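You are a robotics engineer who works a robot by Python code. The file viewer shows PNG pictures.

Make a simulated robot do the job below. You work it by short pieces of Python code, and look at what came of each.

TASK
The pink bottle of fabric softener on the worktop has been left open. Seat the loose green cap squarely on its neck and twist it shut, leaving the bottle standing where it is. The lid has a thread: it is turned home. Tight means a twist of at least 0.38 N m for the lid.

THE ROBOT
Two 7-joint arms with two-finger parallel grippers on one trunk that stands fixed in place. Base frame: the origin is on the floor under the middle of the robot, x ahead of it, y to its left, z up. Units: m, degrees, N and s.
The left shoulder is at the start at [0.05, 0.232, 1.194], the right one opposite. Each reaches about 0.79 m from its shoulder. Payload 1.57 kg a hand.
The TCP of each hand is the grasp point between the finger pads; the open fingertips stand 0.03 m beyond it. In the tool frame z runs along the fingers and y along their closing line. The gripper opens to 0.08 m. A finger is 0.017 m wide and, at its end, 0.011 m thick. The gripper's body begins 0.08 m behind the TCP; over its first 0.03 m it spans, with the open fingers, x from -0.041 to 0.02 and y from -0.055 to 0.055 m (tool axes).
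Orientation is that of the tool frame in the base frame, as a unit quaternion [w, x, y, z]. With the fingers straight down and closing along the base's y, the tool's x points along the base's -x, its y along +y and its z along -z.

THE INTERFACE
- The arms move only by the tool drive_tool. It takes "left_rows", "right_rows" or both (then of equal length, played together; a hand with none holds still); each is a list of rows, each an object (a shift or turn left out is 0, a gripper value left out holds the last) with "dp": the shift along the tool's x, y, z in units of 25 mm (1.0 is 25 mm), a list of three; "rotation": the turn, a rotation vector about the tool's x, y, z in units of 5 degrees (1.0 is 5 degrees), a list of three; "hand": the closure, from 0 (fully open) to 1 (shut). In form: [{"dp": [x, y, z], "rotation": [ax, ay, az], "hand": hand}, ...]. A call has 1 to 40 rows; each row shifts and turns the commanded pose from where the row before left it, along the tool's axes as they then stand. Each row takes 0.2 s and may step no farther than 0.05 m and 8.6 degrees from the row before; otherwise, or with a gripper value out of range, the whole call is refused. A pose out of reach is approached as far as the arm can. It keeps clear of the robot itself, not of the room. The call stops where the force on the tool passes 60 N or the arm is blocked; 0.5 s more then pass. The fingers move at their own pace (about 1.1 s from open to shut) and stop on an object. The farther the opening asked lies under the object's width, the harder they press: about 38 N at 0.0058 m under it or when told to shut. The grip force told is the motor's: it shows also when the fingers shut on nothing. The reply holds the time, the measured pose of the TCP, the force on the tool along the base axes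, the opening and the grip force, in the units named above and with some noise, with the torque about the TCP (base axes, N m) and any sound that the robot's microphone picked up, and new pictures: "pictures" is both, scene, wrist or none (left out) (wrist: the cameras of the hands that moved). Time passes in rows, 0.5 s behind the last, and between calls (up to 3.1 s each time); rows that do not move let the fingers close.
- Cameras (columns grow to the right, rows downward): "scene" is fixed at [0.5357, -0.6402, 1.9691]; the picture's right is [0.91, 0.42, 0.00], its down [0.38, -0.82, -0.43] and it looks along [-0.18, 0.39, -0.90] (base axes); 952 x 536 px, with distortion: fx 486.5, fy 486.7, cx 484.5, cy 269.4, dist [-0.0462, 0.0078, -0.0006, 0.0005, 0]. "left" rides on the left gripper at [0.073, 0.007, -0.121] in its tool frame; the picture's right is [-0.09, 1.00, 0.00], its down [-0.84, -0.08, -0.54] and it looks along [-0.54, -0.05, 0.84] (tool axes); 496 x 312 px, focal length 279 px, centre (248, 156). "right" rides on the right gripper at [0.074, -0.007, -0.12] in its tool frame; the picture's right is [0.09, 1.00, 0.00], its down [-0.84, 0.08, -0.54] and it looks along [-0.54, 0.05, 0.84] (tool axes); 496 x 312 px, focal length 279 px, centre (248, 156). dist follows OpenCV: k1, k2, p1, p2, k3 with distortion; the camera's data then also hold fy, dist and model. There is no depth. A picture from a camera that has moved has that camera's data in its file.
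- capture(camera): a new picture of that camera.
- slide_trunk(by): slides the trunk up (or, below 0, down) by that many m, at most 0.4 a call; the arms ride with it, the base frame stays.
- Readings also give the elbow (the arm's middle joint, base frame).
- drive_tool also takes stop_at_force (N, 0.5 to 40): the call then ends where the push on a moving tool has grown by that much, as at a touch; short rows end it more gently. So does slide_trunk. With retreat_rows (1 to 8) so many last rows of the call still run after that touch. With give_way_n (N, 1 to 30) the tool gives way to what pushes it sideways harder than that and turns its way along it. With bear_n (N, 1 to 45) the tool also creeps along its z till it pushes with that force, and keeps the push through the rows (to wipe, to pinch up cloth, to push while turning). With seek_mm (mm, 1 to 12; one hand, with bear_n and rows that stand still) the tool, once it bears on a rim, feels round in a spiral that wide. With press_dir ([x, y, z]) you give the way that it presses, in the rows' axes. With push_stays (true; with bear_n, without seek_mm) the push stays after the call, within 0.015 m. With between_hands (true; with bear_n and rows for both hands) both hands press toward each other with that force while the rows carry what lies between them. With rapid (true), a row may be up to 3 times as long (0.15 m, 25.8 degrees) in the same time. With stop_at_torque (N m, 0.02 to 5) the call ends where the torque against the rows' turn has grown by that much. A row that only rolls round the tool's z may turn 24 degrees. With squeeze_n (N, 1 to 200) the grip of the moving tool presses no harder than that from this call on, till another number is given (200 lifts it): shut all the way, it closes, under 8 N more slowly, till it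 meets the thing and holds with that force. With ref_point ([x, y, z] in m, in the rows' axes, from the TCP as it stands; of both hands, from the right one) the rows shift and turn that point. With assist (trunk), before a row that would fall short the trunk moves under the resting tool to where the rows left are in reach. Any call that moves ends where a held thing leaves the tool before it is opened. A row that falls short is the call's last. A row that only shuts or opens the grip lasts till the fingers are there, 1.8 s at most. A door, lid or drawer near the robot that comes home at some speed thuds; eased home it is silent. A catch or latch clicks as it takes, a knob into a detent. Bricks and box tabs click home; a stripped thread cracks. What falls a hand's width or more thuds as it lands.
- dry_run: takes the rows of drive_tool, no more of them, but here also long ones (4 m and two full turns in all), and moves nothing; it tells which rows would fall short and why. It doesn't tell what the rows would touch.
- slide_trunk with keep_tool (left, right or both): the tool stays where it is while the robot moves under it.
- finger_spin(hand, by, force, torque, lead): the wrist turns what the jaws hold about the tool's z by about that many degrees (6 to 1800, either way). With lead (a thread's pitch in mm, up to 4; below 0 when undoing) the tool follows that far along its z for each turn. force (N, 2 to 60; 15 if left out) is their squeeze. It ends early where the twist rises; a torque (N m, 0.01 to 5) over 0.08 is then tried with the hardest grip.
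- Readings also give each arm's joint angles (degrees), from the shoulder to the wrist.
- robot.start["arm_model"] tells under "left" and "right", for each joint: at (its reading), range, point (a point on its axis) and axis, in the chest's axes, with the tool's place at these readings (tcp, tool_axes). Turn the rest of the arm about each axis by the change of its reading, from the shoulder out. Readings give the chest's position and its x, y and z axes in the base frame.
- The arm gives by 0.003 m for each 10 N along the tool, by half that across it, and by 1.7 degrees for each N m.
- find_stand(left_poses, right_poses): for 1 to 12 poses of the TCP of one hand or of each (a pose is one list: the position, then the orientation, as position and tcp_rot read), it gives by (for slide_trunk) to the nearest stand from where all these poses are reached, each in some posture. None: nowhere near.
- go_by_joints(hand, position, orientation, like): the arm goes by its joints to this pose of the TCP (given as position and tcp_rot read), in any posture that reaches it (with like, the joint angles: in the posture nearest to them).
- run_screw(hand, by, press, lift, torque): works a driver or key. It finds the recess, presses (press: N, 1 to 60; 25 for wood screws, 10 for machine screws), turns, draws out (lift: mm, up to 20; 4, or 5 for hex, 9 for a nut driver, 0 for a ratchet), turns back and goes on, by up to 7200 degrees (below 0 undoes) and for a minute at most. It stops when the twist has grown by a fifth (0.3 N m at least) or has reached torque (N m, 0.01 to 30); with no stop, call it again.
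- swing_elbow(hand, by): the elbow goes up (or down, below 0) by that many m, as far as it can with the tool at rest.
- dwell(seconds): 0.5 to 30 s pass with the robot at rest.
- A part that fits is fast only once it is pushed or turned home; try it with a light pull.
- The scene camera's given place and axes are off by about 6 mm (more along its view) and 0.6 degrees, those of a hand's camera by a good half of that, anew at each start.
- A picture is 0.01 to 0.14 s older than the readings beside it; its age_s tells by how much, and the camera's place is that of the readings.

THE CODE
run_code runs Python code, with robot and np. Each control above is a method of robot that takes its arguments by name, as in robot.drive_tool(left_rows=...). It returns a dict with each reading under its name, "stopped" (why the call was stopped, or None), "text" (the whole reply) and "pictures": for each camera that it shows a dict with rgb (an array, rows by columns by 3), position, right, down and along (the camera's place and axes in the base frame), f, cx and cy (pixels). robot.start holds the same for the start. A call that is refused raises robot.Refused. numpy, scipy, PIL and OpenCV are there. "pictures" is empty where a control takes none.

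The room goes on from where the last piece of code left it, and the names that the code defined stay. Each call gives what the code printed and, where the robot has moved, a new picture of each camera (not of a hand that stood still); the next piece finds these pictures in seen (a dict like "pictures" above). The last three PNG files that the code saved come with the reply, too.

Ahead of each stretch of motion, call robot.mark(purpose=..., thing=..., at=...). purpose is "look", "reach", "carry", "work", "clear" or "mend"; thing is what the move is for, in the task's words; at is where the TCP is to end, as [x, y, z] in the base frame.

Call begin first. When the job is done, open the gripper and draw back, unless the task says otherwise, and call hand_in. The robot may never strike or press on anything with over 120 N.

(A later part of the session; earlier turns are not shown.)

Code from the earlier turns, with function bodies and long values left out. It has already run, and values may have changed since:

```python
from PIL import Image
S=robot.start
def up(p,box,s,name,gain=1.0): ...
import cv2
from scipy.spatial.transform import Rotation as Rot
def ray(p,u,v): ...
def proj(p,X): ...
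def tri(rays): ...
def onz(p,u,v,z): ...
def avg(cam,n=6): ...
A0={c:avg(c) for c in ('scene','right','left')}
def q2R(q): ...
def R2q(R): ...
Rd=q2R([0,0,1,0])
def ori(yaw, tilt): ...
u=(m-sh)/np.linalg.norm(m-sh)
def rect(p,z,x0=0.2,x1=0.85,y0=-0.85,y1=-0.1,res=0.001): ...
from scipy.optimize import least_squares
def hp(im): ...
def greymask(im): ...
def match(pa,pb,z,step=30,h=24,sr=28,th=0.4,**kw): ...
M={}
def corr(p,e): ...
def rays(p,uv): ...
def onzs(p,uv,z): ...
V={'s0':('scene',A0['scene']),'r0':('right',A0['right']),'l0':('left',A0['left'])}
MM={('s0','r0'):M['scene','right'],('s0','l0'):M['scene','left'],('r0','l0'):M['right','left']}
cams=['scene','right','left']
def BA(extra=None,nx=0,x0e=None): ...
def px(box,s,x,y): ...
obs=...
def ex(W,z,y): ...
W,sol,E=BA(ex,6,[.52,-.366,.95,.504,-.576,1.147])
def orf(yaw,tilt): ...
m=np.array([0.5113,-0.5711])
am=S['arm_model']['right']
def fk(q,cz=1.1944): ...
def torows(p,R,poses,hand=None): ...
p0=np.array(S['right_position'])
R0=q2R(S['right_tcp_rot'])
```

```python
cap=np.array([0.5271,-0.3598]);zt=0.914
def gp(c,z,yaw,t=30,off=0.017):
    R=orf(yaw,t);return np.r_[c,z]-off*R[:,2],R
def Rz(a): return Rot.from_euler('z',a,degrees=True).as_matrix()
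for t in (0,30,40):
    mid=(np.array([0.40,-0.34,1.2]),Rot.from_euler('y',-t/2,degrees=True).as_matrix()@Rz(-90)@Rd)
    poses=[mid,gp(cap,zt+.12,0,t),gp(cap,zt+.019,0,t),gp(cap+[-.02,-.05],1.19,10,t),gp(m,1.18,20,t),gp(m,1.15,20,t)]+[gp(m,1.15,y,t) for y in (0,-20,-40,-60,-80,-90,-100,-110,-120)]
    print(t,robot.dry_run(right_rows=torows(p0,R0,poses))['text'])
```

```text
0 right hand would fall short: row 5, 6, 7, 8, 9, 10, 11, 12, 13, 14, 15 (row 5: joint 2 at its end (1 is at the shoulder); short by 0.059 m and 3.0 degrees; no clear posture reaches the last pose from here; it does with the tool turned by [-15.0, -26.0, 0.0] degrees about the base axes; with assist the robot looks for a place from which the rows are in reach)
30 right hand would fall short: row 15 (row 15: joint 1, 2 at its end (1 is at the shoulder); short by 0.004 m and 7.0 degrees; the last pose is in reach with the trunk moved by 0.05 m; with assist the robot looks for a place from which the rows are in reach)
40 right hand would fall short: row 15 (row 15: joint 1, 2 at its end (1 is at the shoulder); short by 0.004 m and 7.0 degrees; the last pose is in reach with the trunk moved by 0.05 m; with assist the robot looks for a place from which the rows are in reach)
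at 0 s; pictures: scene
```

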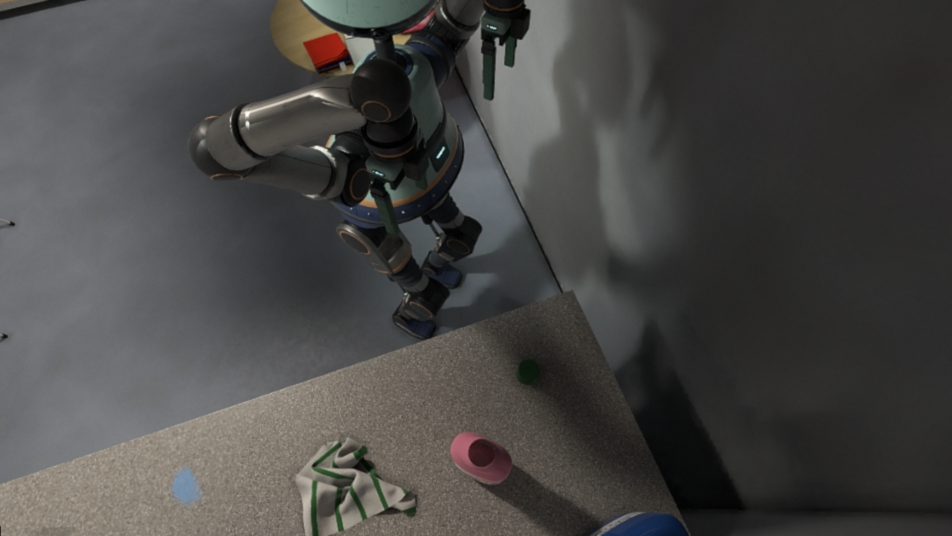

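```python
rng=np.array(am['range'])
def ik(p,R,q0,cz=1.1944,w=0.003,qref=None):
    qref=q0 if qref is None else qref
    def f(q):
        pp,RR,_=fk(q,cz)
        mg=np.minimum(q-rng[:,0],rng[:,1]-q)
        return np.r_[(pp-p)*1000,Rot.from_matrix(R.T@RR).as_rotvec(degrees=True)*3,w*(q-qref),0.02*np.clip(20-mg,0,None)]
    s=least_squares(f,np.clip(q0,rng[:,0]+.1,rng[:,1]-.1),bounds=(rng[:,0],rng[:,1]))
    return s.x,np.linalg.norm(s.fun[:6])
seq=[('pre',(gp(cap,zt+.019,0)[0]-0.11*orf(0,30)[:,2],orf(0,30))),('cap',gp(cap,zt+.019,0)),('over',gp(m,1.18,20))]+[(str(y),gp(m,1.15,y)) for y in (20,0,-20,-40,-60,-80,-100)]
for q in ([-60,130,60,70,0,70,0],[70,40,0,70,0,40,0],[70,40,-60,70,0,40,0],[70,40,60,70,0,40,0]):
    q=np.array(q,float);print()
    for n_,(p,R) in seq:
        q,e=ik(p,R,q);print(n_,q.round(0),round(e,1),fk(q)[2][3])
```

```text
pre [ -46.  103.   47.  117. -101.   63.   42.] 0.0 [ 0.1192 -0.5151  1.2419]
cap [ -51.  128.   22.  103. -102.   30.   55.] 0.0 [ 0.2059 -0.4603  1.2982]
over [-43. 117.  51.  46. -59.  84. -41.] 0.0 [ 0.1603 -0.4875  1.2929]
20 [-44. 114.  50.  51. -60.  80. -40.] 0.0 [ 0.1513 -0.4959  1.2796]
0 [-37. 110.  47.  66. -74.  74. -10.] 0.0 [ 0.1289 -0.5044  1.2764]
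-20 [-34. 111.  43.  73. -85.  73.  18.] 0.0 [ 0.1275 -0.5026  1.2835]
-40 [-35. 116.  40.  75. -91.  76.  44.] 0.0 [ 0.1423 -0.4914  1.3009]
-60 [-39. 123.  39.  71. -91.  80.  65.] 0.0 [ 0.17   -0.471   1.3194]
-80 [-47. 130.  44.  61. -92.  89.  81.] 0.0 [ 0.2073 -0.4484  1.3193]
-100 [-56. 140.  44.  43. -87.  96.  91.] 0.0 [ 0.251  -0.4119  1.3142]

pre [  49.   74.  -38.  117. -111.   82.   37.] 0.0 [ 0.1297 -0.5123  1.147 ]
cap [  44.   64.  -45.  103. -123.   71.   33.] 0.0 [ 0.1605 -0.4896  1.1016]
over [101.  64. -59.  46. -97.  99. -37.] 0.0 [ 0.1889 -0.4897  1.2327]
20 [ 96.  68. -59.  51. -93.  95. -36.] 0.0 [ 0.1759 -0.4981  1.2168]
0 [ 93.  72. -60.  66. -99.  90.  -9.] 0.0 [ 0.1551 -0.5075  1.2096]
-20 [  93.   72.  -62.   73. -108.   91.   16.] 0.0 [ 0.1555 -0.5074  1.2087]
-40 [  96.   69.  -67.   75. -117.   95.   39.] 0.0 [ 0.171  -0.5006  1.2143]
-60 [ 109.   64.  -88.   71. -116.   98.   60.] 0.0 [ 0.1885 -0.4881  1.2433]
-80 [ 121.   55. -111.   61. -107.   98.   79.] 0.0 [ 0.213  -0.4617  1.2829]
-100 [ 122.   42. -127.   43.  -94.   98.   91.] 0.0 [ 0.2515 -0.4178  1.304 ]

pre [  75.   79.  -67.  117. -107.   75.   39.] 0.0 [ 0.1241 -0.5176  1.1824]
cap [  66.   69.  -73.  103. -118.   62.   38.] 0.0 [ 0.1654 -0.5001  1.1498]
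over [106.  65. -69.  46. -91.  97. -37.] 0.0 [ 0.1831 -0.4915  1.2403]
20 [101.  69. -69.  51. -88.  93. -36.] 0.0 [ 0.1707 -0.4997  1.2249]
0 [100.  73. -70.  66. -95.  88.  -9.] 0.0 [ 0.1502 -0.5087  1.2182]
-20 [ 100.   73.  -72.   73. -105.   89.   17.] 0.0 [ 0.1505 -0.5086  1.2179]
-40 [ 100.   70.  -73.   75. -114.   94.   40.] 0.0 [ 0.1674 -0.5015  1.2215]
-60 [ 111.   64.  -90.   71. -115.   97.   61.] 0.0 [ 0.1874 -0.4881  1.2462]
-80 [ 121.   55. -112.   61. -107.   97.   79.] 0.0 [ 0.2128 -0.4615  1.2838]
-100 [ 122.   42. -127.   43.  -94.   98.   91.] 0.0 [ 0.2515 -0.4178  1.3041]

pre [ 60. -23.  50. 117. 139. 115. -62.] 0.0 [ 0.2956 -0.1311  1.0655]
cap [ 47. -20.  49. 103. 153.  99. -51.] 0.0 [ 0.2659 -0.1446  1.0132]
over [115.  21.  85.  46. 101. 101. -84.] 0.0 [ 0.2929 -0.3562  1.3071]
20 [115.  19.  93.  51.  95.  96. -88.] 0.0 [ 0.2963 -0.3483  1.3082]
0 [114.  10.  90.  66.  96.  88. -75.] 0.0 [ 0.3125 -0.3007  1.3107]
-20 [111.   2.  87.  73.  95.  81. -57.] 0.0 [ 0.3232 -0.262   1.3019]
-40 [107.  -3.  83.  75.  92.  77. -35.] 0.0 [ 0.3311 -0.2353  1.2842]
-60 [101.  -4.  75.  71.  89.  79.  -9.] 0.0 [ 0.3391 -0.2283  1.254 ]
-80 [98. -2. 70. 61. 83. 83. 19.] 0.0 [ 0.3411 -0.2396  1.2427]
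-100 [99.  5. 67. 43. 77. 92. 47.] 0.0 [ 0.3376 -0.2748  1.2454]
at 0 s; pictures: none, as the robot has not moved
```

```python
from scipy.spatial.transform import Slerp
def ease(n,a=3):
    v=np.minimum(np.minimum(np.arange(1,n+1),np.arange(n,0,-1))/a,1.0);return np.cumsum(v)/v.sum()
def line(p,R,p2,R2,n,a=3):
    sl=Slerp([0,1],Rot.from_matrix([R,R2]))
    return [(p+(p2-p)*s,sl(min(s,1)).as_matrix()) for s in ease(n,a)]
YAW=20
pg,Rg=gp(cap,zt+.020,YAW)
pre=pg-0.085*Rg[:,2]
poses=line(p0,R0,pre,Rg,22)
rows=torows(p0,R0,poses,0)
print(max(np.linalg.norm(r['rotation'])*5 for r in rows))
d=robot.dry_run(right_rows=rows+torows(pre,Rg,[(pg,Rg)]));print(d['text'])
if 'fall short' not in d['text']:
    robot.mark(purpose='reach',thing='green cap',at=[float(v) for v in pg])
    o=robot.drive_tool(right_rows=rows);print(o['text']);cmd=(pre,Rg);print(pre,R2q(Rg))
```

```text
8.027396694905315
every row is in reach
t: 4.9
left_position: [0.2849, -0.0079, 1.3725]
left_tcp_rot: [0.001, 0.0, 1.0, 0.0]
left_ft_force: [-0.5, 0.1, -0.1]
left_wrist_torque: [-0.03, -0.02, 0.04]
left_gripper_width: 0.0802
left_gripper_force: 0.1
left_joint angles: [150.1, 3.5, -92.0, 63.6, -33.4, 114.5, -107.6]
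left_elbow: [0.1999, 0.2296, 1.4489]
right_position: [0.482, -0.3784, 1.0255]
right_tcp_rot: [-0.042, 0.951, 0.168, 0.256]
right_ft_force: [-0.4, -0.3, 0.2]
right_wrist_torque: [-0.04, 0.0, 0.0]
right_gripper_width: 0.08
right_gripper_force: 0.0
right_joint angles: [-24.7, 139.1, -7.4, 106.5, -27.3, 19.7, -29.0]
right_elbow: [0.1634, -0.4272, 1.3846]
right joints allow a turn about the tool's z of: [220.0, -170.0]
trunk travel left (down, up): [-0.363, 0.08]
chest position: [0.0002, -0.0002, 1.194]
chest axes: [[1.0, 0.0, 0.0001], [0.0, 1.0, 0.0001], [-0.0001, -0.0001, 1.0]]
[ 0.4792 -0.3772  1.0223] [-0.04494345552754775, 0.9512512425641977, 0.16773125949652065, 0.25488700224417876]
at 5 s; pictures: scene, right
```

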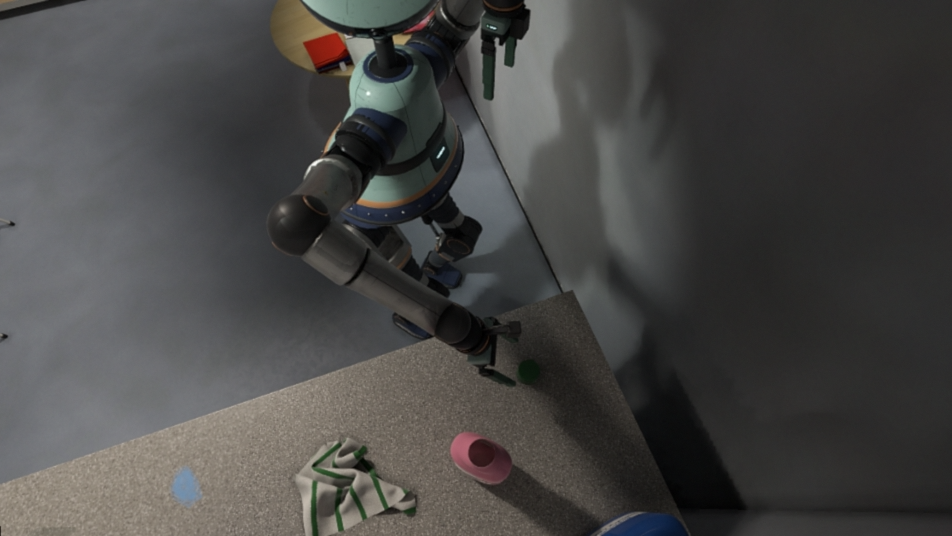

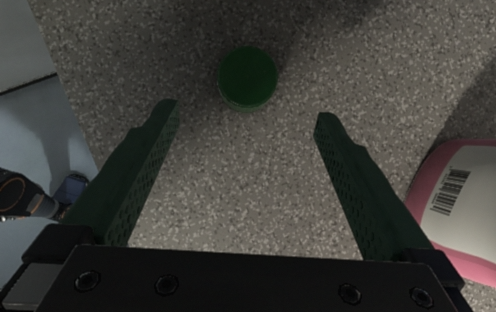

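```python
o1=o
A1=avg('right')
print(robot.capture(camera='right')['text'])
V['r1']=('right',A1)
for a in ('s0','r0','l0'):
    MM[a,'r1']=match(V[a][1],A1,0.914,step=18,h=20,th=0.55);print(a,len(MM[a,'r1']))
W,sol,E=BA(ex,6,sol[1:])
def circ(c,z,r,n=72):
    a=np.linspace(0,2*np.pi,n,endpoint=False);return np.stack([c[0]+r*np.cos(a),c[1]+r*np.sin(a),np.full(n,z)],1)
from PIL import ImageDraw
def over(p,box,s,name,curves,gain=1.5):
    up(p,box,s,name,gain);im=Image.open(name);d=ImageDraw.Draw(im)
    for C,col in zip(curves,['red','yellow','cyan','white','blue']):
        for u_,v_ in proj(p,C):
            x,y=(u_+.5-box[0])*s,(v_+.5-box[1])*s;d.ellipse([x-1.2,y-1.2,x+1.2,y+1.2],fill=col)
    im.save(name)
over(W['r1'],(200,30,300,130),9,'d1.png',[circ(sol[1:3],sol[3],.023),circ(sol[1:3],sol[0],.023)],1.8)
```

```text
right [0. 0. 0.] [ 0.4811 -0.3701  1.1651] [-0.0241 -0.0688 -0.9973]
taken
s0 92
r0 58
l0 83
z [ 0.9095  0.5302 -0.3604  0.943   0.5142 -0.5733  1.146 ] sd [0.0025 0.0014 0.0011 0.0032 0.0013 0.0011 0.0028] rms 0.40432685174606214
[[ 0.34 -0.27 -1.27  0.47  2.27  0.02]
 [-0.05  0.9  -0.22 -1.3   0.6   0.86]
 [ 0.43 -0.69  0.88  0.91  1.36  0.14]
 [-0.05  0.03  0.23 -0.57  0.68 -0.32]
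 [ 0.1  -0.16  0.11  0.34  0.51  0.05]
 [ 0.04  0.17 -0.26  0.08 -0.46  0.64]]
at 5 s; pictures: d1.png
```

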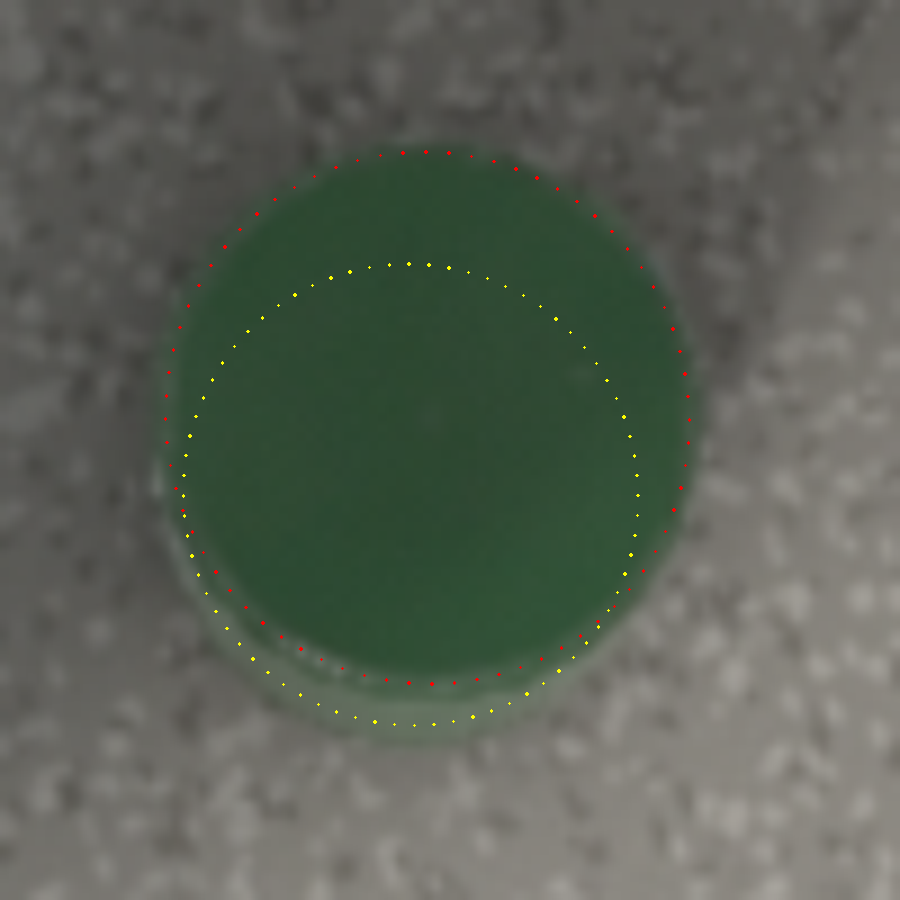

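```python
p1=np.array(o1['right_position']);R1=q2R(o1['right_tcp_rot'])
print('cam in tool',R1.T@(A1['position']-p1),R0.T@(A0['right']['position']-p0))
tips=np.array([[.0085,-.04,.03],[-.0085,-.04,.03],[.0085,.04,.03],[-.0085,.04,.03]])
print(proj(W['r1'],p1+tips@R1.T));print(proj(W['r0'],p0+tips@R0.T));print(np.array([(533,303),(537,370),(958,338),(940,405)])/3-.5)
edges=[np.array([[x,y,z] for x in (-.0085,.0085) for y in (-.04,.04) for z in np.linspace(-.06,.03,19)])]
over(W['r0'],(100,80,400,260),5,'d2.png',[p0+edges[0]@R0.T],1.8)
over(W['l0'],(80,125,140,175),14,'d3.png',[circ(sol[1:3],sol[3],.0235,36),circ(sol[1:3],sol[0],.0245,36)],1.8)
over(W['r0'],(45,165,105,215),14,'d4.png',[circ(sol[4:6],sol[6],.022,36)],1.2)
```

```text
cam in tool [ 0.0717 -0.0073 -0.1199] [ 0.0725 -0.0063 -0.1215]
[[180.0212  96.9628]
 [181.1958 123.7052]
 [317.8739 108.6191]
 [311.6354 134.0872]]
[[179.1732  96.7466]
 [180.3593 123.2477]
 [315.7823 108.4966]
 [309.6747 133.7392]]
[[177.1667 100.5   ]
 [178.5    122.8333]
 [318.8333 112.1667]
 [312.8333 134.5   ]]
at 5 s; pictures: d2.png, d3.png, d4.png
```

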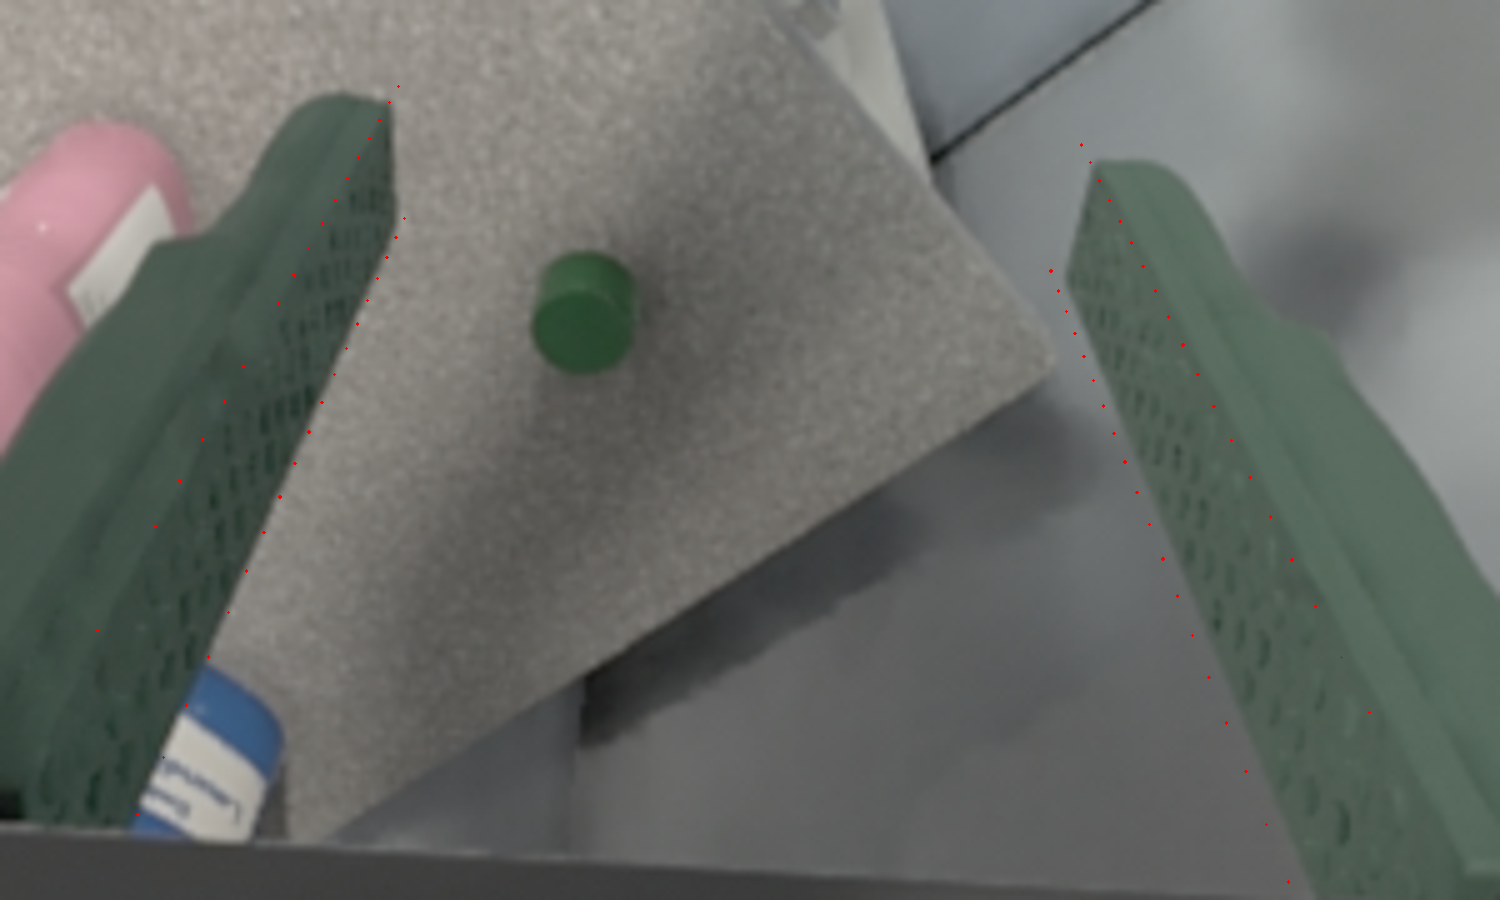

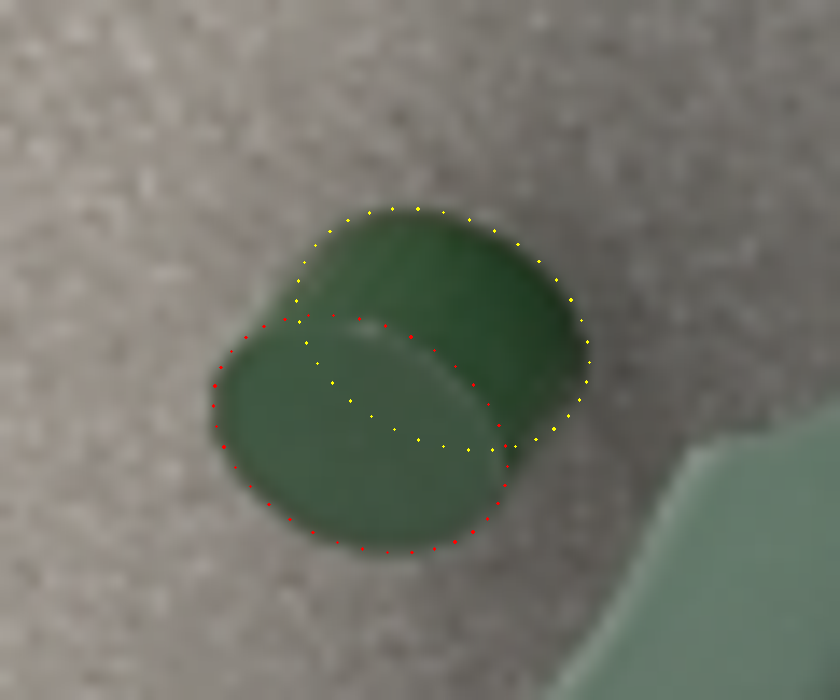

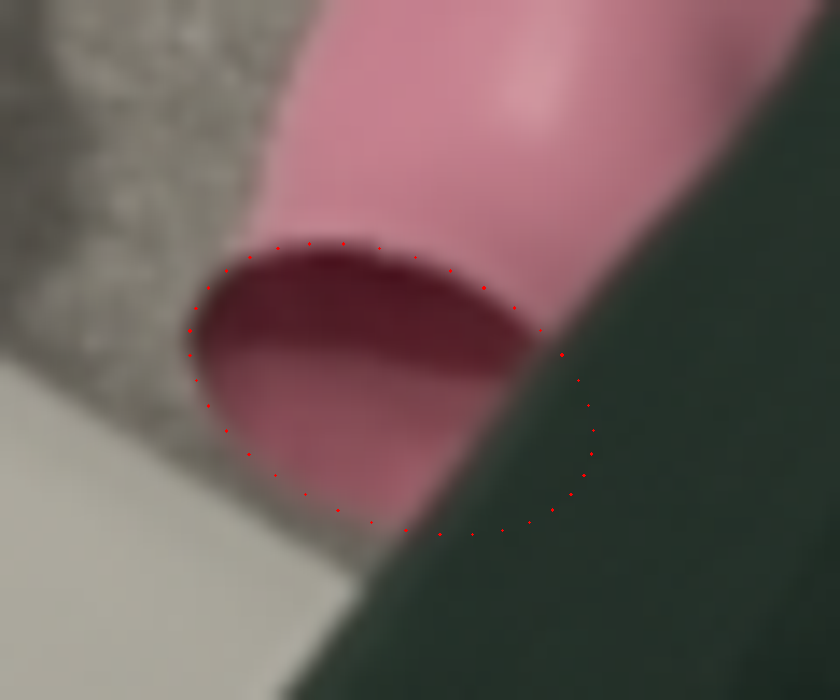

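```python
def camC(p):
    C=np.stack([p['right'],p['down'],p['along']],1);U,_,Vt=np.linalg.svd(C);return U@Vt
pf,Rf,_=fk(am['at']);U,_,Vt=np.linalg.svd(Rf);Rf=U@Vt
tc=Rf.T@(A0['right']['position']-pf);Ct=Rf.T@camC(A0['right']);print(tc)
def tcp_from(p):
    R=camC(p)@Ct.T;return p['position']-R@tc,R
def now(): return tcp_from(robot.capture(camera='right')['pictures']['right'])
pn,Rn=now();print(pn,Rot.from_matrix(Rn@Rg.T).as_rotvec(degrees=True),tcp_from(seen['right'])[0],fk(o1['right_joint angles'],1.194)[0])
cap=np.array([0.5298,-0.3604]);zt=0.909
pg,Rg=gp(cap,zt+.0205,YAW);print(pg)
poses=line(pn,Rn,pg,Rg,7)
rows=torows(pn,Rn,poses,[0,0,.05,.1,.15,.2,.2])+[{'hand':1.0}]
o=robot.drive_tool(right_rows=rows);print(o['text']);print(now())
```

```text
[ 0.0734 -0.0059 -0.1202]
[ 0.4803 -0.3778  1.0243] [-0.382  -0.1945  0.0712] [ 0.4803 -0.3778  1.0243] [ 0.4816 -0.3783  1.0254]
[ 0.5218 -0.3633  0.9442]
t: 7.8
left_position: [0.2851, -0.0077, 1.3724]
left_tcp_rot: [0.001, 0.0, 1.0, 0.0]
left_ft_force: [0.0, 0.5, 0.3]
left_wrist_torque: [0.03, 0.02, -0.02]
left_gripper_width: 0.0802
left_gripper_force: 0.1
left_joint angles: [150.1, 3.5, -92.0, 63.5, -33.4, 114.6, -107.6]
left_elbow: [0.1975, 0.2292, 1.4518]
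right_position: [0.5211, -0.3646, 0.9434]
right_tcp_rot: [-0.046, 0.951, 0.17, 0.252]
right_ft_force: [-1.1, 0.0, -0.2]
right_wrist_torque: [-0.02, -0.02, -0.01]
right_gripper_width: 0.0486
right_gripper_force: 37.7
right_joint angles: [-47.0, 139.3, 3.8, 96.7, -26.9, 12.4, -29.3]
right_elbow: [0.2295, -0.4224, 1.3293]
right joints allow a turn about the tool's z of: [240.0, -180.0]
trunk travel left (down, up): [-0.363, 0.08]
chest position: [0.0003, -0.0001, 1.1939]
chest axes: [[1.0, 0.0, 0.0], [0.0, 1.0, 0.0], [0.0, 0.0, 1.0]]
(array([ 0.5209, -0.3637,  0.9434]), array([[ 0.815 ,  0.3466,  0.4644],
       [ 0.3004, -0.938 ,  0.1728],
       [ 0.4955, -0.0013, -0.8686]]))
at 8 s; pictures: scene, right
```

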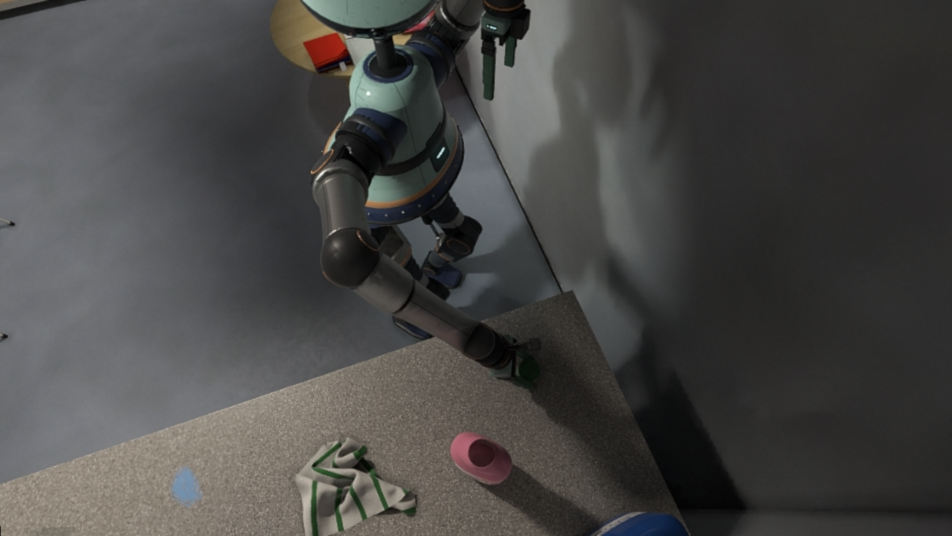

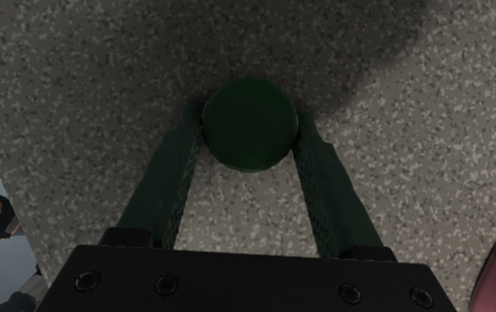

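```python
o2=o;A2=avg('right');V['r2']=('right',A2);p2,R2=tcp_from(A2)
for a in ('s0','r0','r1'):
    MM[a,'r2']=match(V[a][1],A2,0.909,step=18,h=20,th=0.6);print(a,len(MM[a,'r2']))
obs['cap']['r1']=px((200,30),9,429,414)
W,sol,E=BA(ex,6,sol[1:])
over(W['r2'],(180,55,320,195),7,'e1.png',[circ(sol[1:3],sol[3],.0235),circ(sol[1:3],sol[0],.0245)],2.0)
def bez(P,s):
    P=[np.array(p,float) for p in P]
    while len(P)>1: P=[a+(b-a)*s for a,b in zip(P[:-1],P[1:])]
    return P[0]
m=sol[4:6];zm=sol[6];zt=sol[0]
offb=np.r_[sol[1:3],zt]-p2;print('cap bottom from tcp',offb)
pw=np.r_[m+[-0.035,0.047],zm+0.02]-offb
posesC=[(bez([p2,p2+[0,0,.12],[pw[0]+.005,pw[1]+.11,pw[2]+.01],pw],s),R2) for s in ease(14)]
pm=np.r_[m,zm]-offb
chk=posesC+[(pm+[0,0,.01],R2),(pm-[0,0,.03],R2)]+[gp(m,1.14,y) for y in (0,-20,-40,-60,-80,-90,-100,-110)]
print(robot.dry_run(right_rows=torows(p2,R2,chk))['text'])
```

```text
right [0. 0. 0.] [ 0.5229 -0.3569  1.0842] [-0.0326 -0.0628 -0.9975]
s0 45
r0 25
r1 34
z [ 0.9097  0.5306 -0.3605  0.9433  0.5143 -0.5734  1.1461] sd [0.0024 0.001  0.0007 0.0031 0.0013 0.001  0.0028] rms 0.37818125878454434
[[ 0.36 -0.19 -1.2   0.46  2.28  0.05]
 [-0.18  0.99 -0.13 -1.31  0.6   0.96]
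 [ 0.23 -0.56  1.    0.91  1.34  0.18]
 [-0.03  0.03  0.28 -0.56  0.6  -0.49]
 [ 0.05 -0.13  0.13  0.34  0.5   0.07]
 [ 1.13 -0.19 -1.08  0.29 -0.37  0.53]
 [-1.14  0.39  0.79 -0.22 -0.    0.33]]
cap bottom from tcp [ 0.0097  0.0033 -0.0336]
every row is in reach
at 8 s; pictures: scene, e1.png
```

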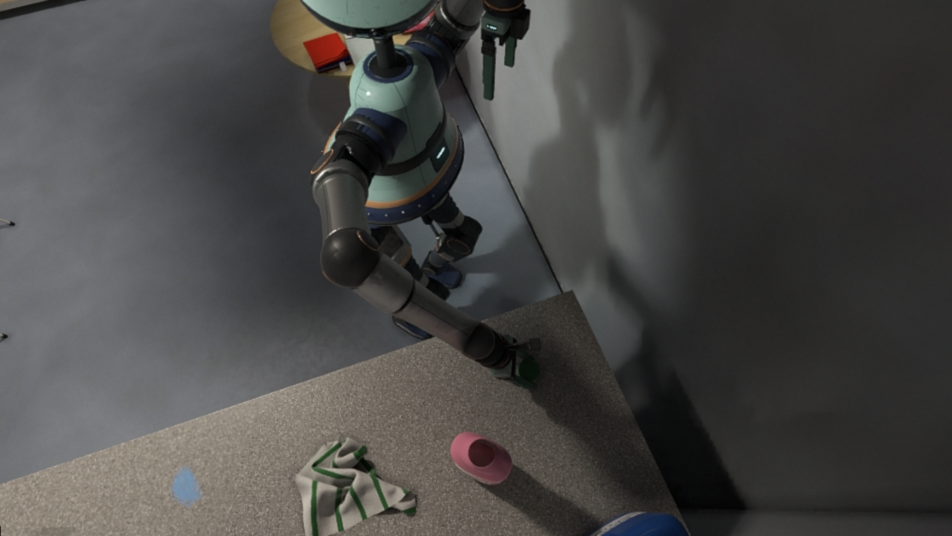

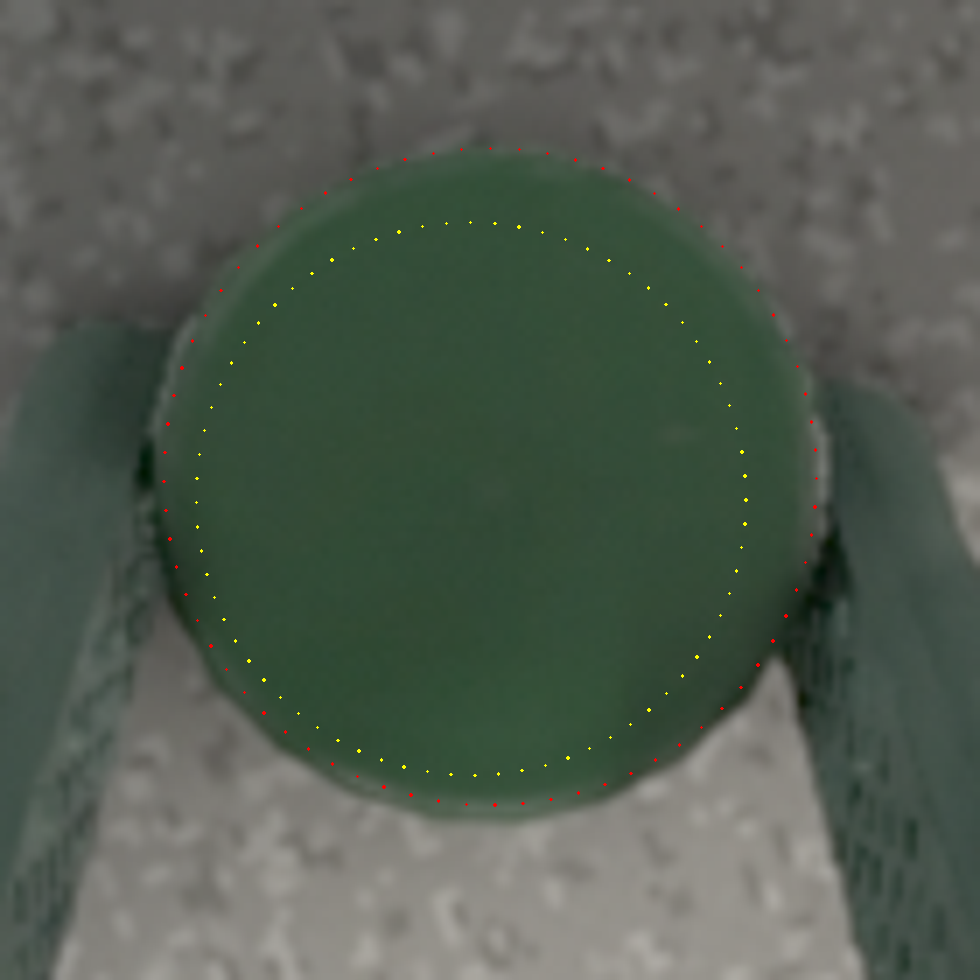

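```python
robot.mark(purpose='carry',thing='green cap',at=[float(v) for v in pm-[0,0,.005]])
o=robot.drive_tool(right_rows=torows(p2,R2,posesC));print(o['text']);o3=o
A3=avg('right');V['r3']=('right',A3);p3,R3=tcp_from(A3);print(p3,pw,Rot.from_matrix(R3@R2.T).as_rotvec(degrees=True))
c3=corr(A3,E[1])
over(c3,(180,30,400,190),6,'e2.png',[circ(m,zm,.022),circ((p3+offb)[:2],p3[2]+offb[2]+.0336,.0243)],1.6)
```

```text
t: 11.0
left_position: [0.2852, -0.0077, 1.3725]
left_tcp_rot: [0.001, 0.0, 1.0, 0.0]
left_ft_force: [0.0, -0.2, 0.6]
left_wrist_torque: [0.01, 0.02, 0.03]
left_gripper_width: 0.0802
left_gripper_force: 0.0
left_joint angles: [150.1, 3.5, -91.9, 63.5, -33.4, 114.6, -107.6]
left_elbow: [0.1975, 0.2292, 1.4518]
right_position: [0.4697, -0.5303, 1.1964]
right_tcp_rot: [-0.047, 0.952, 0.166, 0.254]
right_ft_force: [0.1, 0.2, 0.1]
right_wrist_torque: [0.01, -0.03, 0.04]
right_gripper_width: 0.0486
right_gripper_force: 38.2
right_joint angles: [-11.0, 127.1, -1.7, 69.5, -31.7, 67.1, -40.9]
right_elbow: [0.1045, -0.4668, 1.3624]
right joints allow a turn about the tool's z of: [230.0, -140.0]
trunk travel left (down, up): [-0.363, 0.08]
chest position: [0.0004, -0.0001, 1.1939]
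chest axes: [[1.0, 0.0, -0.0001], [0.0, 1.0, 0.0], [0.0001, 0.0, 1.0]]
right [0. 0. 0.] [ 0.4695 -0.5228  1.3362] [-0.0303 -0.0585 -0.9979]
[ 0.4679 -0.529   1.1953] [ 0.4696 -0.5296  1.1997] [ 0.2388 -0.1538 -0.344 ]
at 11 s; pictures: scene, right, e2.png
```

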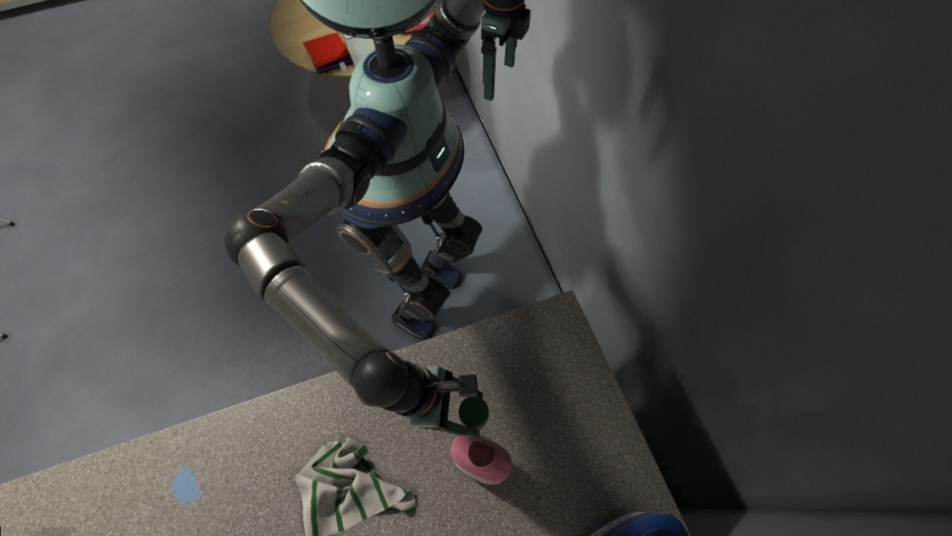

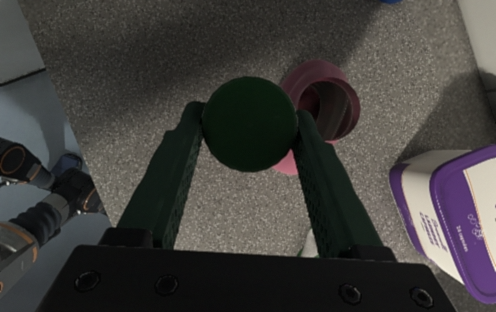

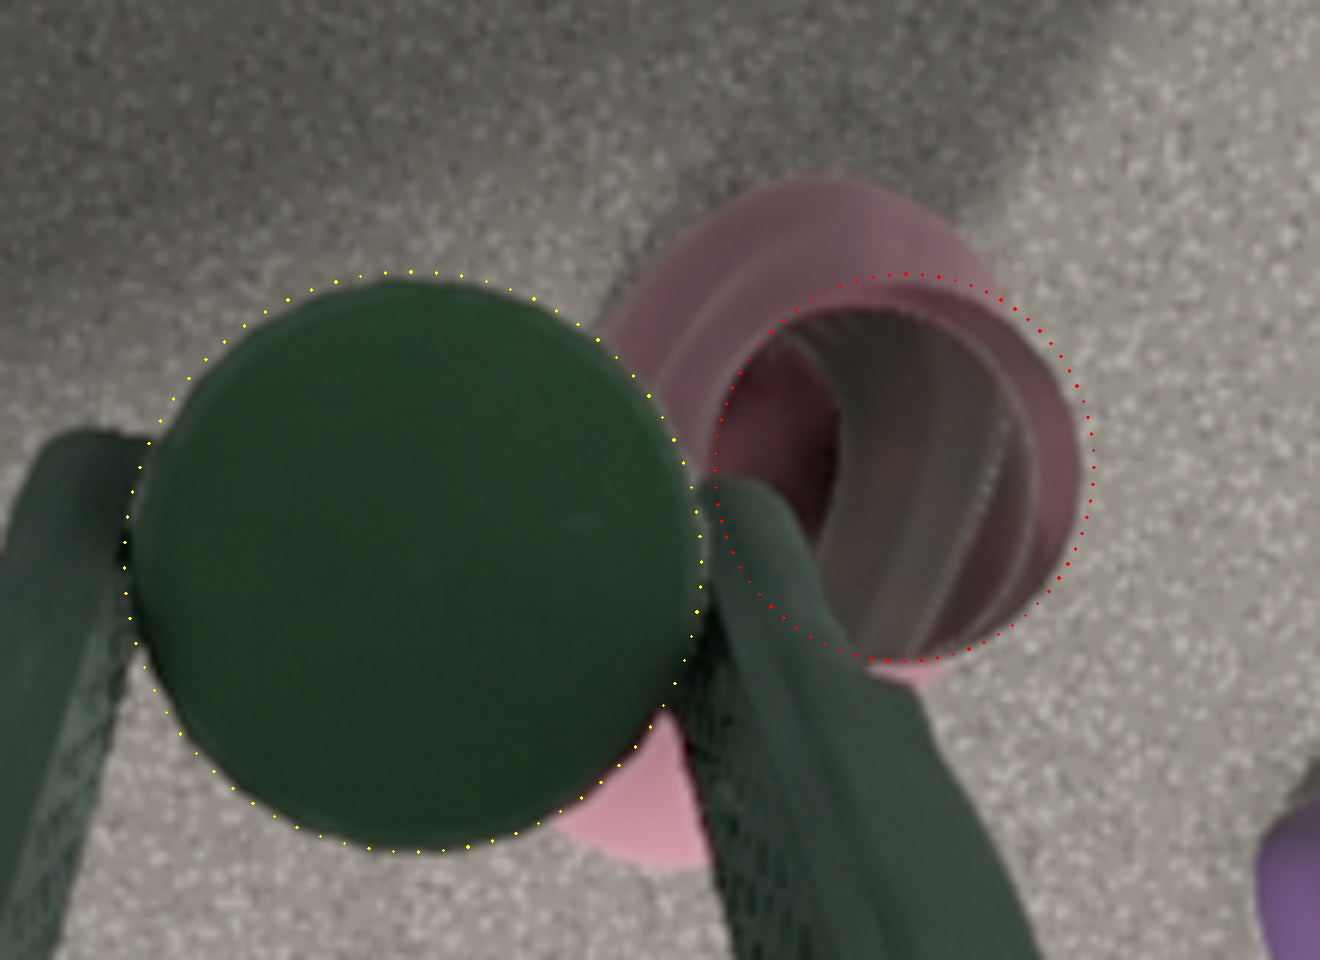

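```python
from scipy.ndimage import map_coordinates, gaussian_filter
S3=avg('scene')
for a in ('s0','r0','r1'):
    MM[a,'r3']=match(V[a][1],A3,0.909,step=28,h=20,th=0.6);print(a,len(MM[a,'r3']))
def fitcirc(p,c,z,r,span=.0025,n=120,ang=None,fixr=False,it=2):
    im=np.log(p['rgb'].astype(float)+8)
    for _ in range(it):
        a=np.linspace(0,2*np.pi,n,endpoint=False)
        if ang is not None: a=np.radians(ang)
        rr=r+np.linspace(-span,span,41);pts=[];wt=[]
        for t in a:
            X=np.stack([c[0]+rr*np.cos(t),c[1]+rr*np.sin(t),np.full(41,z)],1);uv=proj(p,X)
            v=np.stack([map_coordinates(im[...,k],[uv[:,1],uv[:,0]],order=1) for k in range(3)],1)
            pxs=np.linalg.norm(uv[1]-uv[0])
            v=gaussian_filter(v,(0.6/pxs,0),mode='nearest')
            g=np.linalg.norm(np.gradient(v,axis=0),axis=1);i=g.argmax()
            if 2<i<38: pts.append(X[i,:2]);wt.append(g[i])
        pts=np.array(pts)
        s=least_squares(lambda x:(np.linalg.norm(pts-x[:2],axis=1)-(r if fixr else x[2]))*1000,np.r_[c[:2],r],loss='cauchy',f_scale=.2)
        c,r=s.x[:2],s.x[2]
    print('  fit',c,round(r,5),len(pts),'med res',np.median(np.abs(s.fun)).round(2))
    return proj(p,np.r_[c,z])[0],c,r
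sc3=corr(S3,E[0]);ct=p3+offb+[0,0,.0336]
obs['mouth']['s0']=fitcirc(W['s0'],m,zm,.0215,span=.004)[0]
obs['mouth']['r3']=fitcirc(c3,m+[-.0007,.0007],zm,.0215,span=.002,ang=np.r_[-170:25:3,60:115:3])[0]
obs['mouth']['r0']=fitcirc(W['r0'],m,zm,.0215,span=.004,ang=np.r_[130:340:3],fixr=True)[0]
obs['held']={'s0':fitcirc(sc3,ct[:2],ct[2],.0243,span=.004)[0],'r3':fitcirc(c3,ct[:2],ct[2],.0243)[0]}
def ex(W,z,y):
    return np.concatenate([(proj(W[k],y[3*i:3*i+3])[0]-uv)/0.4 for i,o in enumerate(obs.values()) for k,uv in o.items()]+[[((y[8]-W['r3']['position'][2])-(y[2]-W['r2']['position'][2]))/.0005]])
W,sol,E=BA(ex,9,np.r_[sol[1:7],ct]);print(ex(W,0,sol[1:]))
print('mouth-held',sol[4:7]-sol[7:10],'held-p3',sol[7:10]-p3)
over(corr(S3,E[0]),(430,370,530,490),9,'e3.png',[circ(sol[4:6],sol[6],.0215),circ(sol[7:9],sol[9],.0243)],1.6)
```

```text
scene [0. 0. 0.] [ 0.5357 -0.6402  1.9691] [-0.1824  0.391  -0.9021]
s0 70
r0 68
r1 31
  fit [ 0.5139 -0.5738] 0.02119 120 med res 0.18
  fit [ 0.5132 -0.5727] 0.02157 84 med res 0.09
  fit [ 0.5147 -0.5739] 0.0215 70 med res 0.16
  fit [ 0.4783 -0.5271] 0.02314 120 med res 0.17
  fit [ 0.4774 -0.5262] 0.02398 120 med res 0.12
z [ 0.9101  0.5304 -0.3603  0.9435  0.5131 -0.5735  1.1468  0.4774 -0.527   1.1963] sd [0.0024 0.0008 0.0005 0.0026 0.0008 0.0006 0.0025 0.0008 0.0005 0.0026] rms 0.3665469728248965
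[[ 0.11 -0.31 -1.06  0.43  2.42  0.1 ]
 [-0.12  1.02 -0.17 -1.44  0.55  1.14]
 [ 0.22 -0.5   1.09  0.92  1.27  0.29]
 [-0.   -0.22  1.09 -0.28  0.65 -0.58]
 [ 0.05 -0.11  0.14  0.34  0.48  0.11]
 [ 0.48 -0.2  -0.98  0.54 -0.44  0.42]
 [-1.73  0.41  0.73 -0.13 -0.14  0.23]
 [ 1.23  0.24 -0.86 -0.67  0.14  0.36]]
[ 0.529   0.0701  0.1229  0.642   0.2391 -0.1886  0.0259  0.3952 -0.3978 -0.1282 -0.91   -0.7852 -0.1828 -0.6634 -0.798  -0.1079  0.0319 -0.2554
 -0.0578]
mouth-held [ 0.0357 -0.0465 -0.0495] held-p3 [0.0096 0.002  0.001 ]
at 11 s; pictures: e3.png
```

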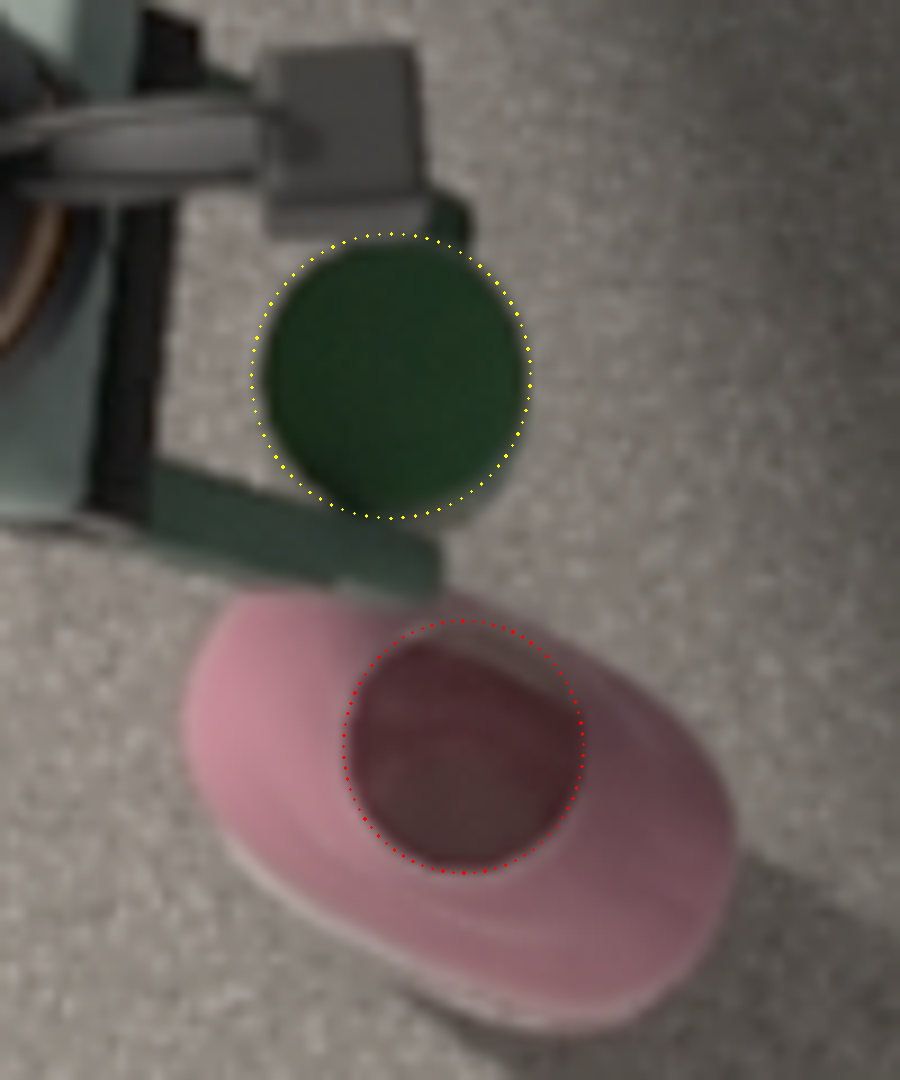

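```python
m=sol[4:6].copy();zm=sol[6];zt=sol[0];H=sol[3]-zt
ax_t=R2.T@np.array([0,0,-1.])       # cap axis (down) in tool frame
top_t=R3.T@(sol[7:10]-p3)           # cap top centre in tool frame
print(ax_t,top_t,H)
def capose(c,ztop,dyaw=0):
    R=Rz(dyaw)@R2;return np.r_[c,ztop]-R@top_t,R
ph,Rh=capose(m,zm+H+.007)
sl=Slerp([0,1],Rot.from_matrix([R3,Rh]))
poses=[(bez([p3,[ph[0],ph[1],p3[2]+.002],ph],s),sl(min(s,1)).as_matrix()) for s in ease(6,2)]
o=robot.drive_tool(right_rows=torows(p3,R3,poses));print(o['text'])
def short(o):
    print('\n'.join(l for l in o['text'].split('\n') if not l.startswith(('left_','chest axes','trunk travel'))))
def state():
    p,R=now();t=p+R@top_t;a=R@ax_t
    print('tcp',p,'cap top-mouth mm',((t-np.r_[m,zm])*1000).round(1),'bottom',((t+a*H-np.r_[m,zm])*1000).round(1),'axis lean deg',np.degrees(a[:2]).round(2),'yaw',round(np.degrees(np.arctan2(R[1,2],R[0,2])),1))
    return p,R
p4,R4=state()
A4=avg('right');S4=avg('scene');c4=corr(A4,E[1]+E[7])
for ref in ('r3','s0'):
    mm=match(W[ref],c4,zt,step=28,h=20,th=.6);print(len(mm),np.median([q[4] for q in mm],0))
t4=p4+R4@top_t
over(corr(S4,E[0]),(430,390,530,500),9,'e4.png',[circ(m,zm,.0215),circ(t4[:2],t4[2],.0243)],1.6)
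fitcirc(corr(S4,E[0]),t4[:2],t4[2],.0235,span=.004);print(t4,m)
```

```text
[-0.4955  0.0013  0.8686] [0.0089 0.0013 0.004 ] 0.03338399170954476
t: 12.7
left_position: [0.285, -0.0076, 1.3725]
left_tcp_rot: [0.001, 0.0, 1.0, 0.0]
left_ft_force: [0.5, -0.4, -0.4]
left_wrist_torque: [0.01, -0.02, -0.02]
left_gripper_width: 0.0802
left_gripper_force: 0.1
left_joint angles: [150.1, 3.5, -91.9, 63.5, -33.4, 114.6, -107.6]
left_elbow: [0.1975, 0.2292, 1.4518]
right_position: [0.5052, -0.5768, 1.1893]
right_tcp_rot: [-0.048, 0.952, 0.17, 0.252]
right_ft_force: [1.0, 0.7, 0.0]
right_wrist_torque: [-0.03, 0.01, -0.01]
right_gripper_width: 0.0486
right_gripper_force: 37.6
right_joint angles: [-33.3, 128.3, 9.6, 44.0, -24.5, 75.4, -52.0]
right_elbow: [0.1703, -0.461, 1.3377]
right joints allow a turn about the tool's z of: [240.0, -130.0]
trunk travel left (down, up): [-0.363, 0.08]
chest position: [0.0002, 0.0008, 1.1938]
chest axes: [[1.0, 0.0, 0.0], [0.0, 1.0, -0.0001], [0.0, 0.0001, 1.0]]
tcp [ 0.5037 -0.5758  1.1907] cap top-mouth mm [ 0.1 -0.2 44.8] bottom [ 0.1 -0.1 11.4] axis lean deg [-0.05  0.08] yaw 20.6
right [0. 0. 0.] [ 0.5058 -0.5691  1.3315] [-0.0334 -0.0615 -0.9976]
scene [0. 0. 0.] [ 0.5357 -0.6402  1.9691] [-0.1824  0.391  -0.9021]
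109 [ 0.0008 -0.0004  0.    ]
82 [0.0007 0.0001 0.    ]
  fit [ 0.5129 -0.5734] 0.02298 117 med res 0.21
[ 0.5132 -0.5737  1.1916] [ 0.5131 -0.5735]
at 13 s; pictures: scene, right, e4.png
```

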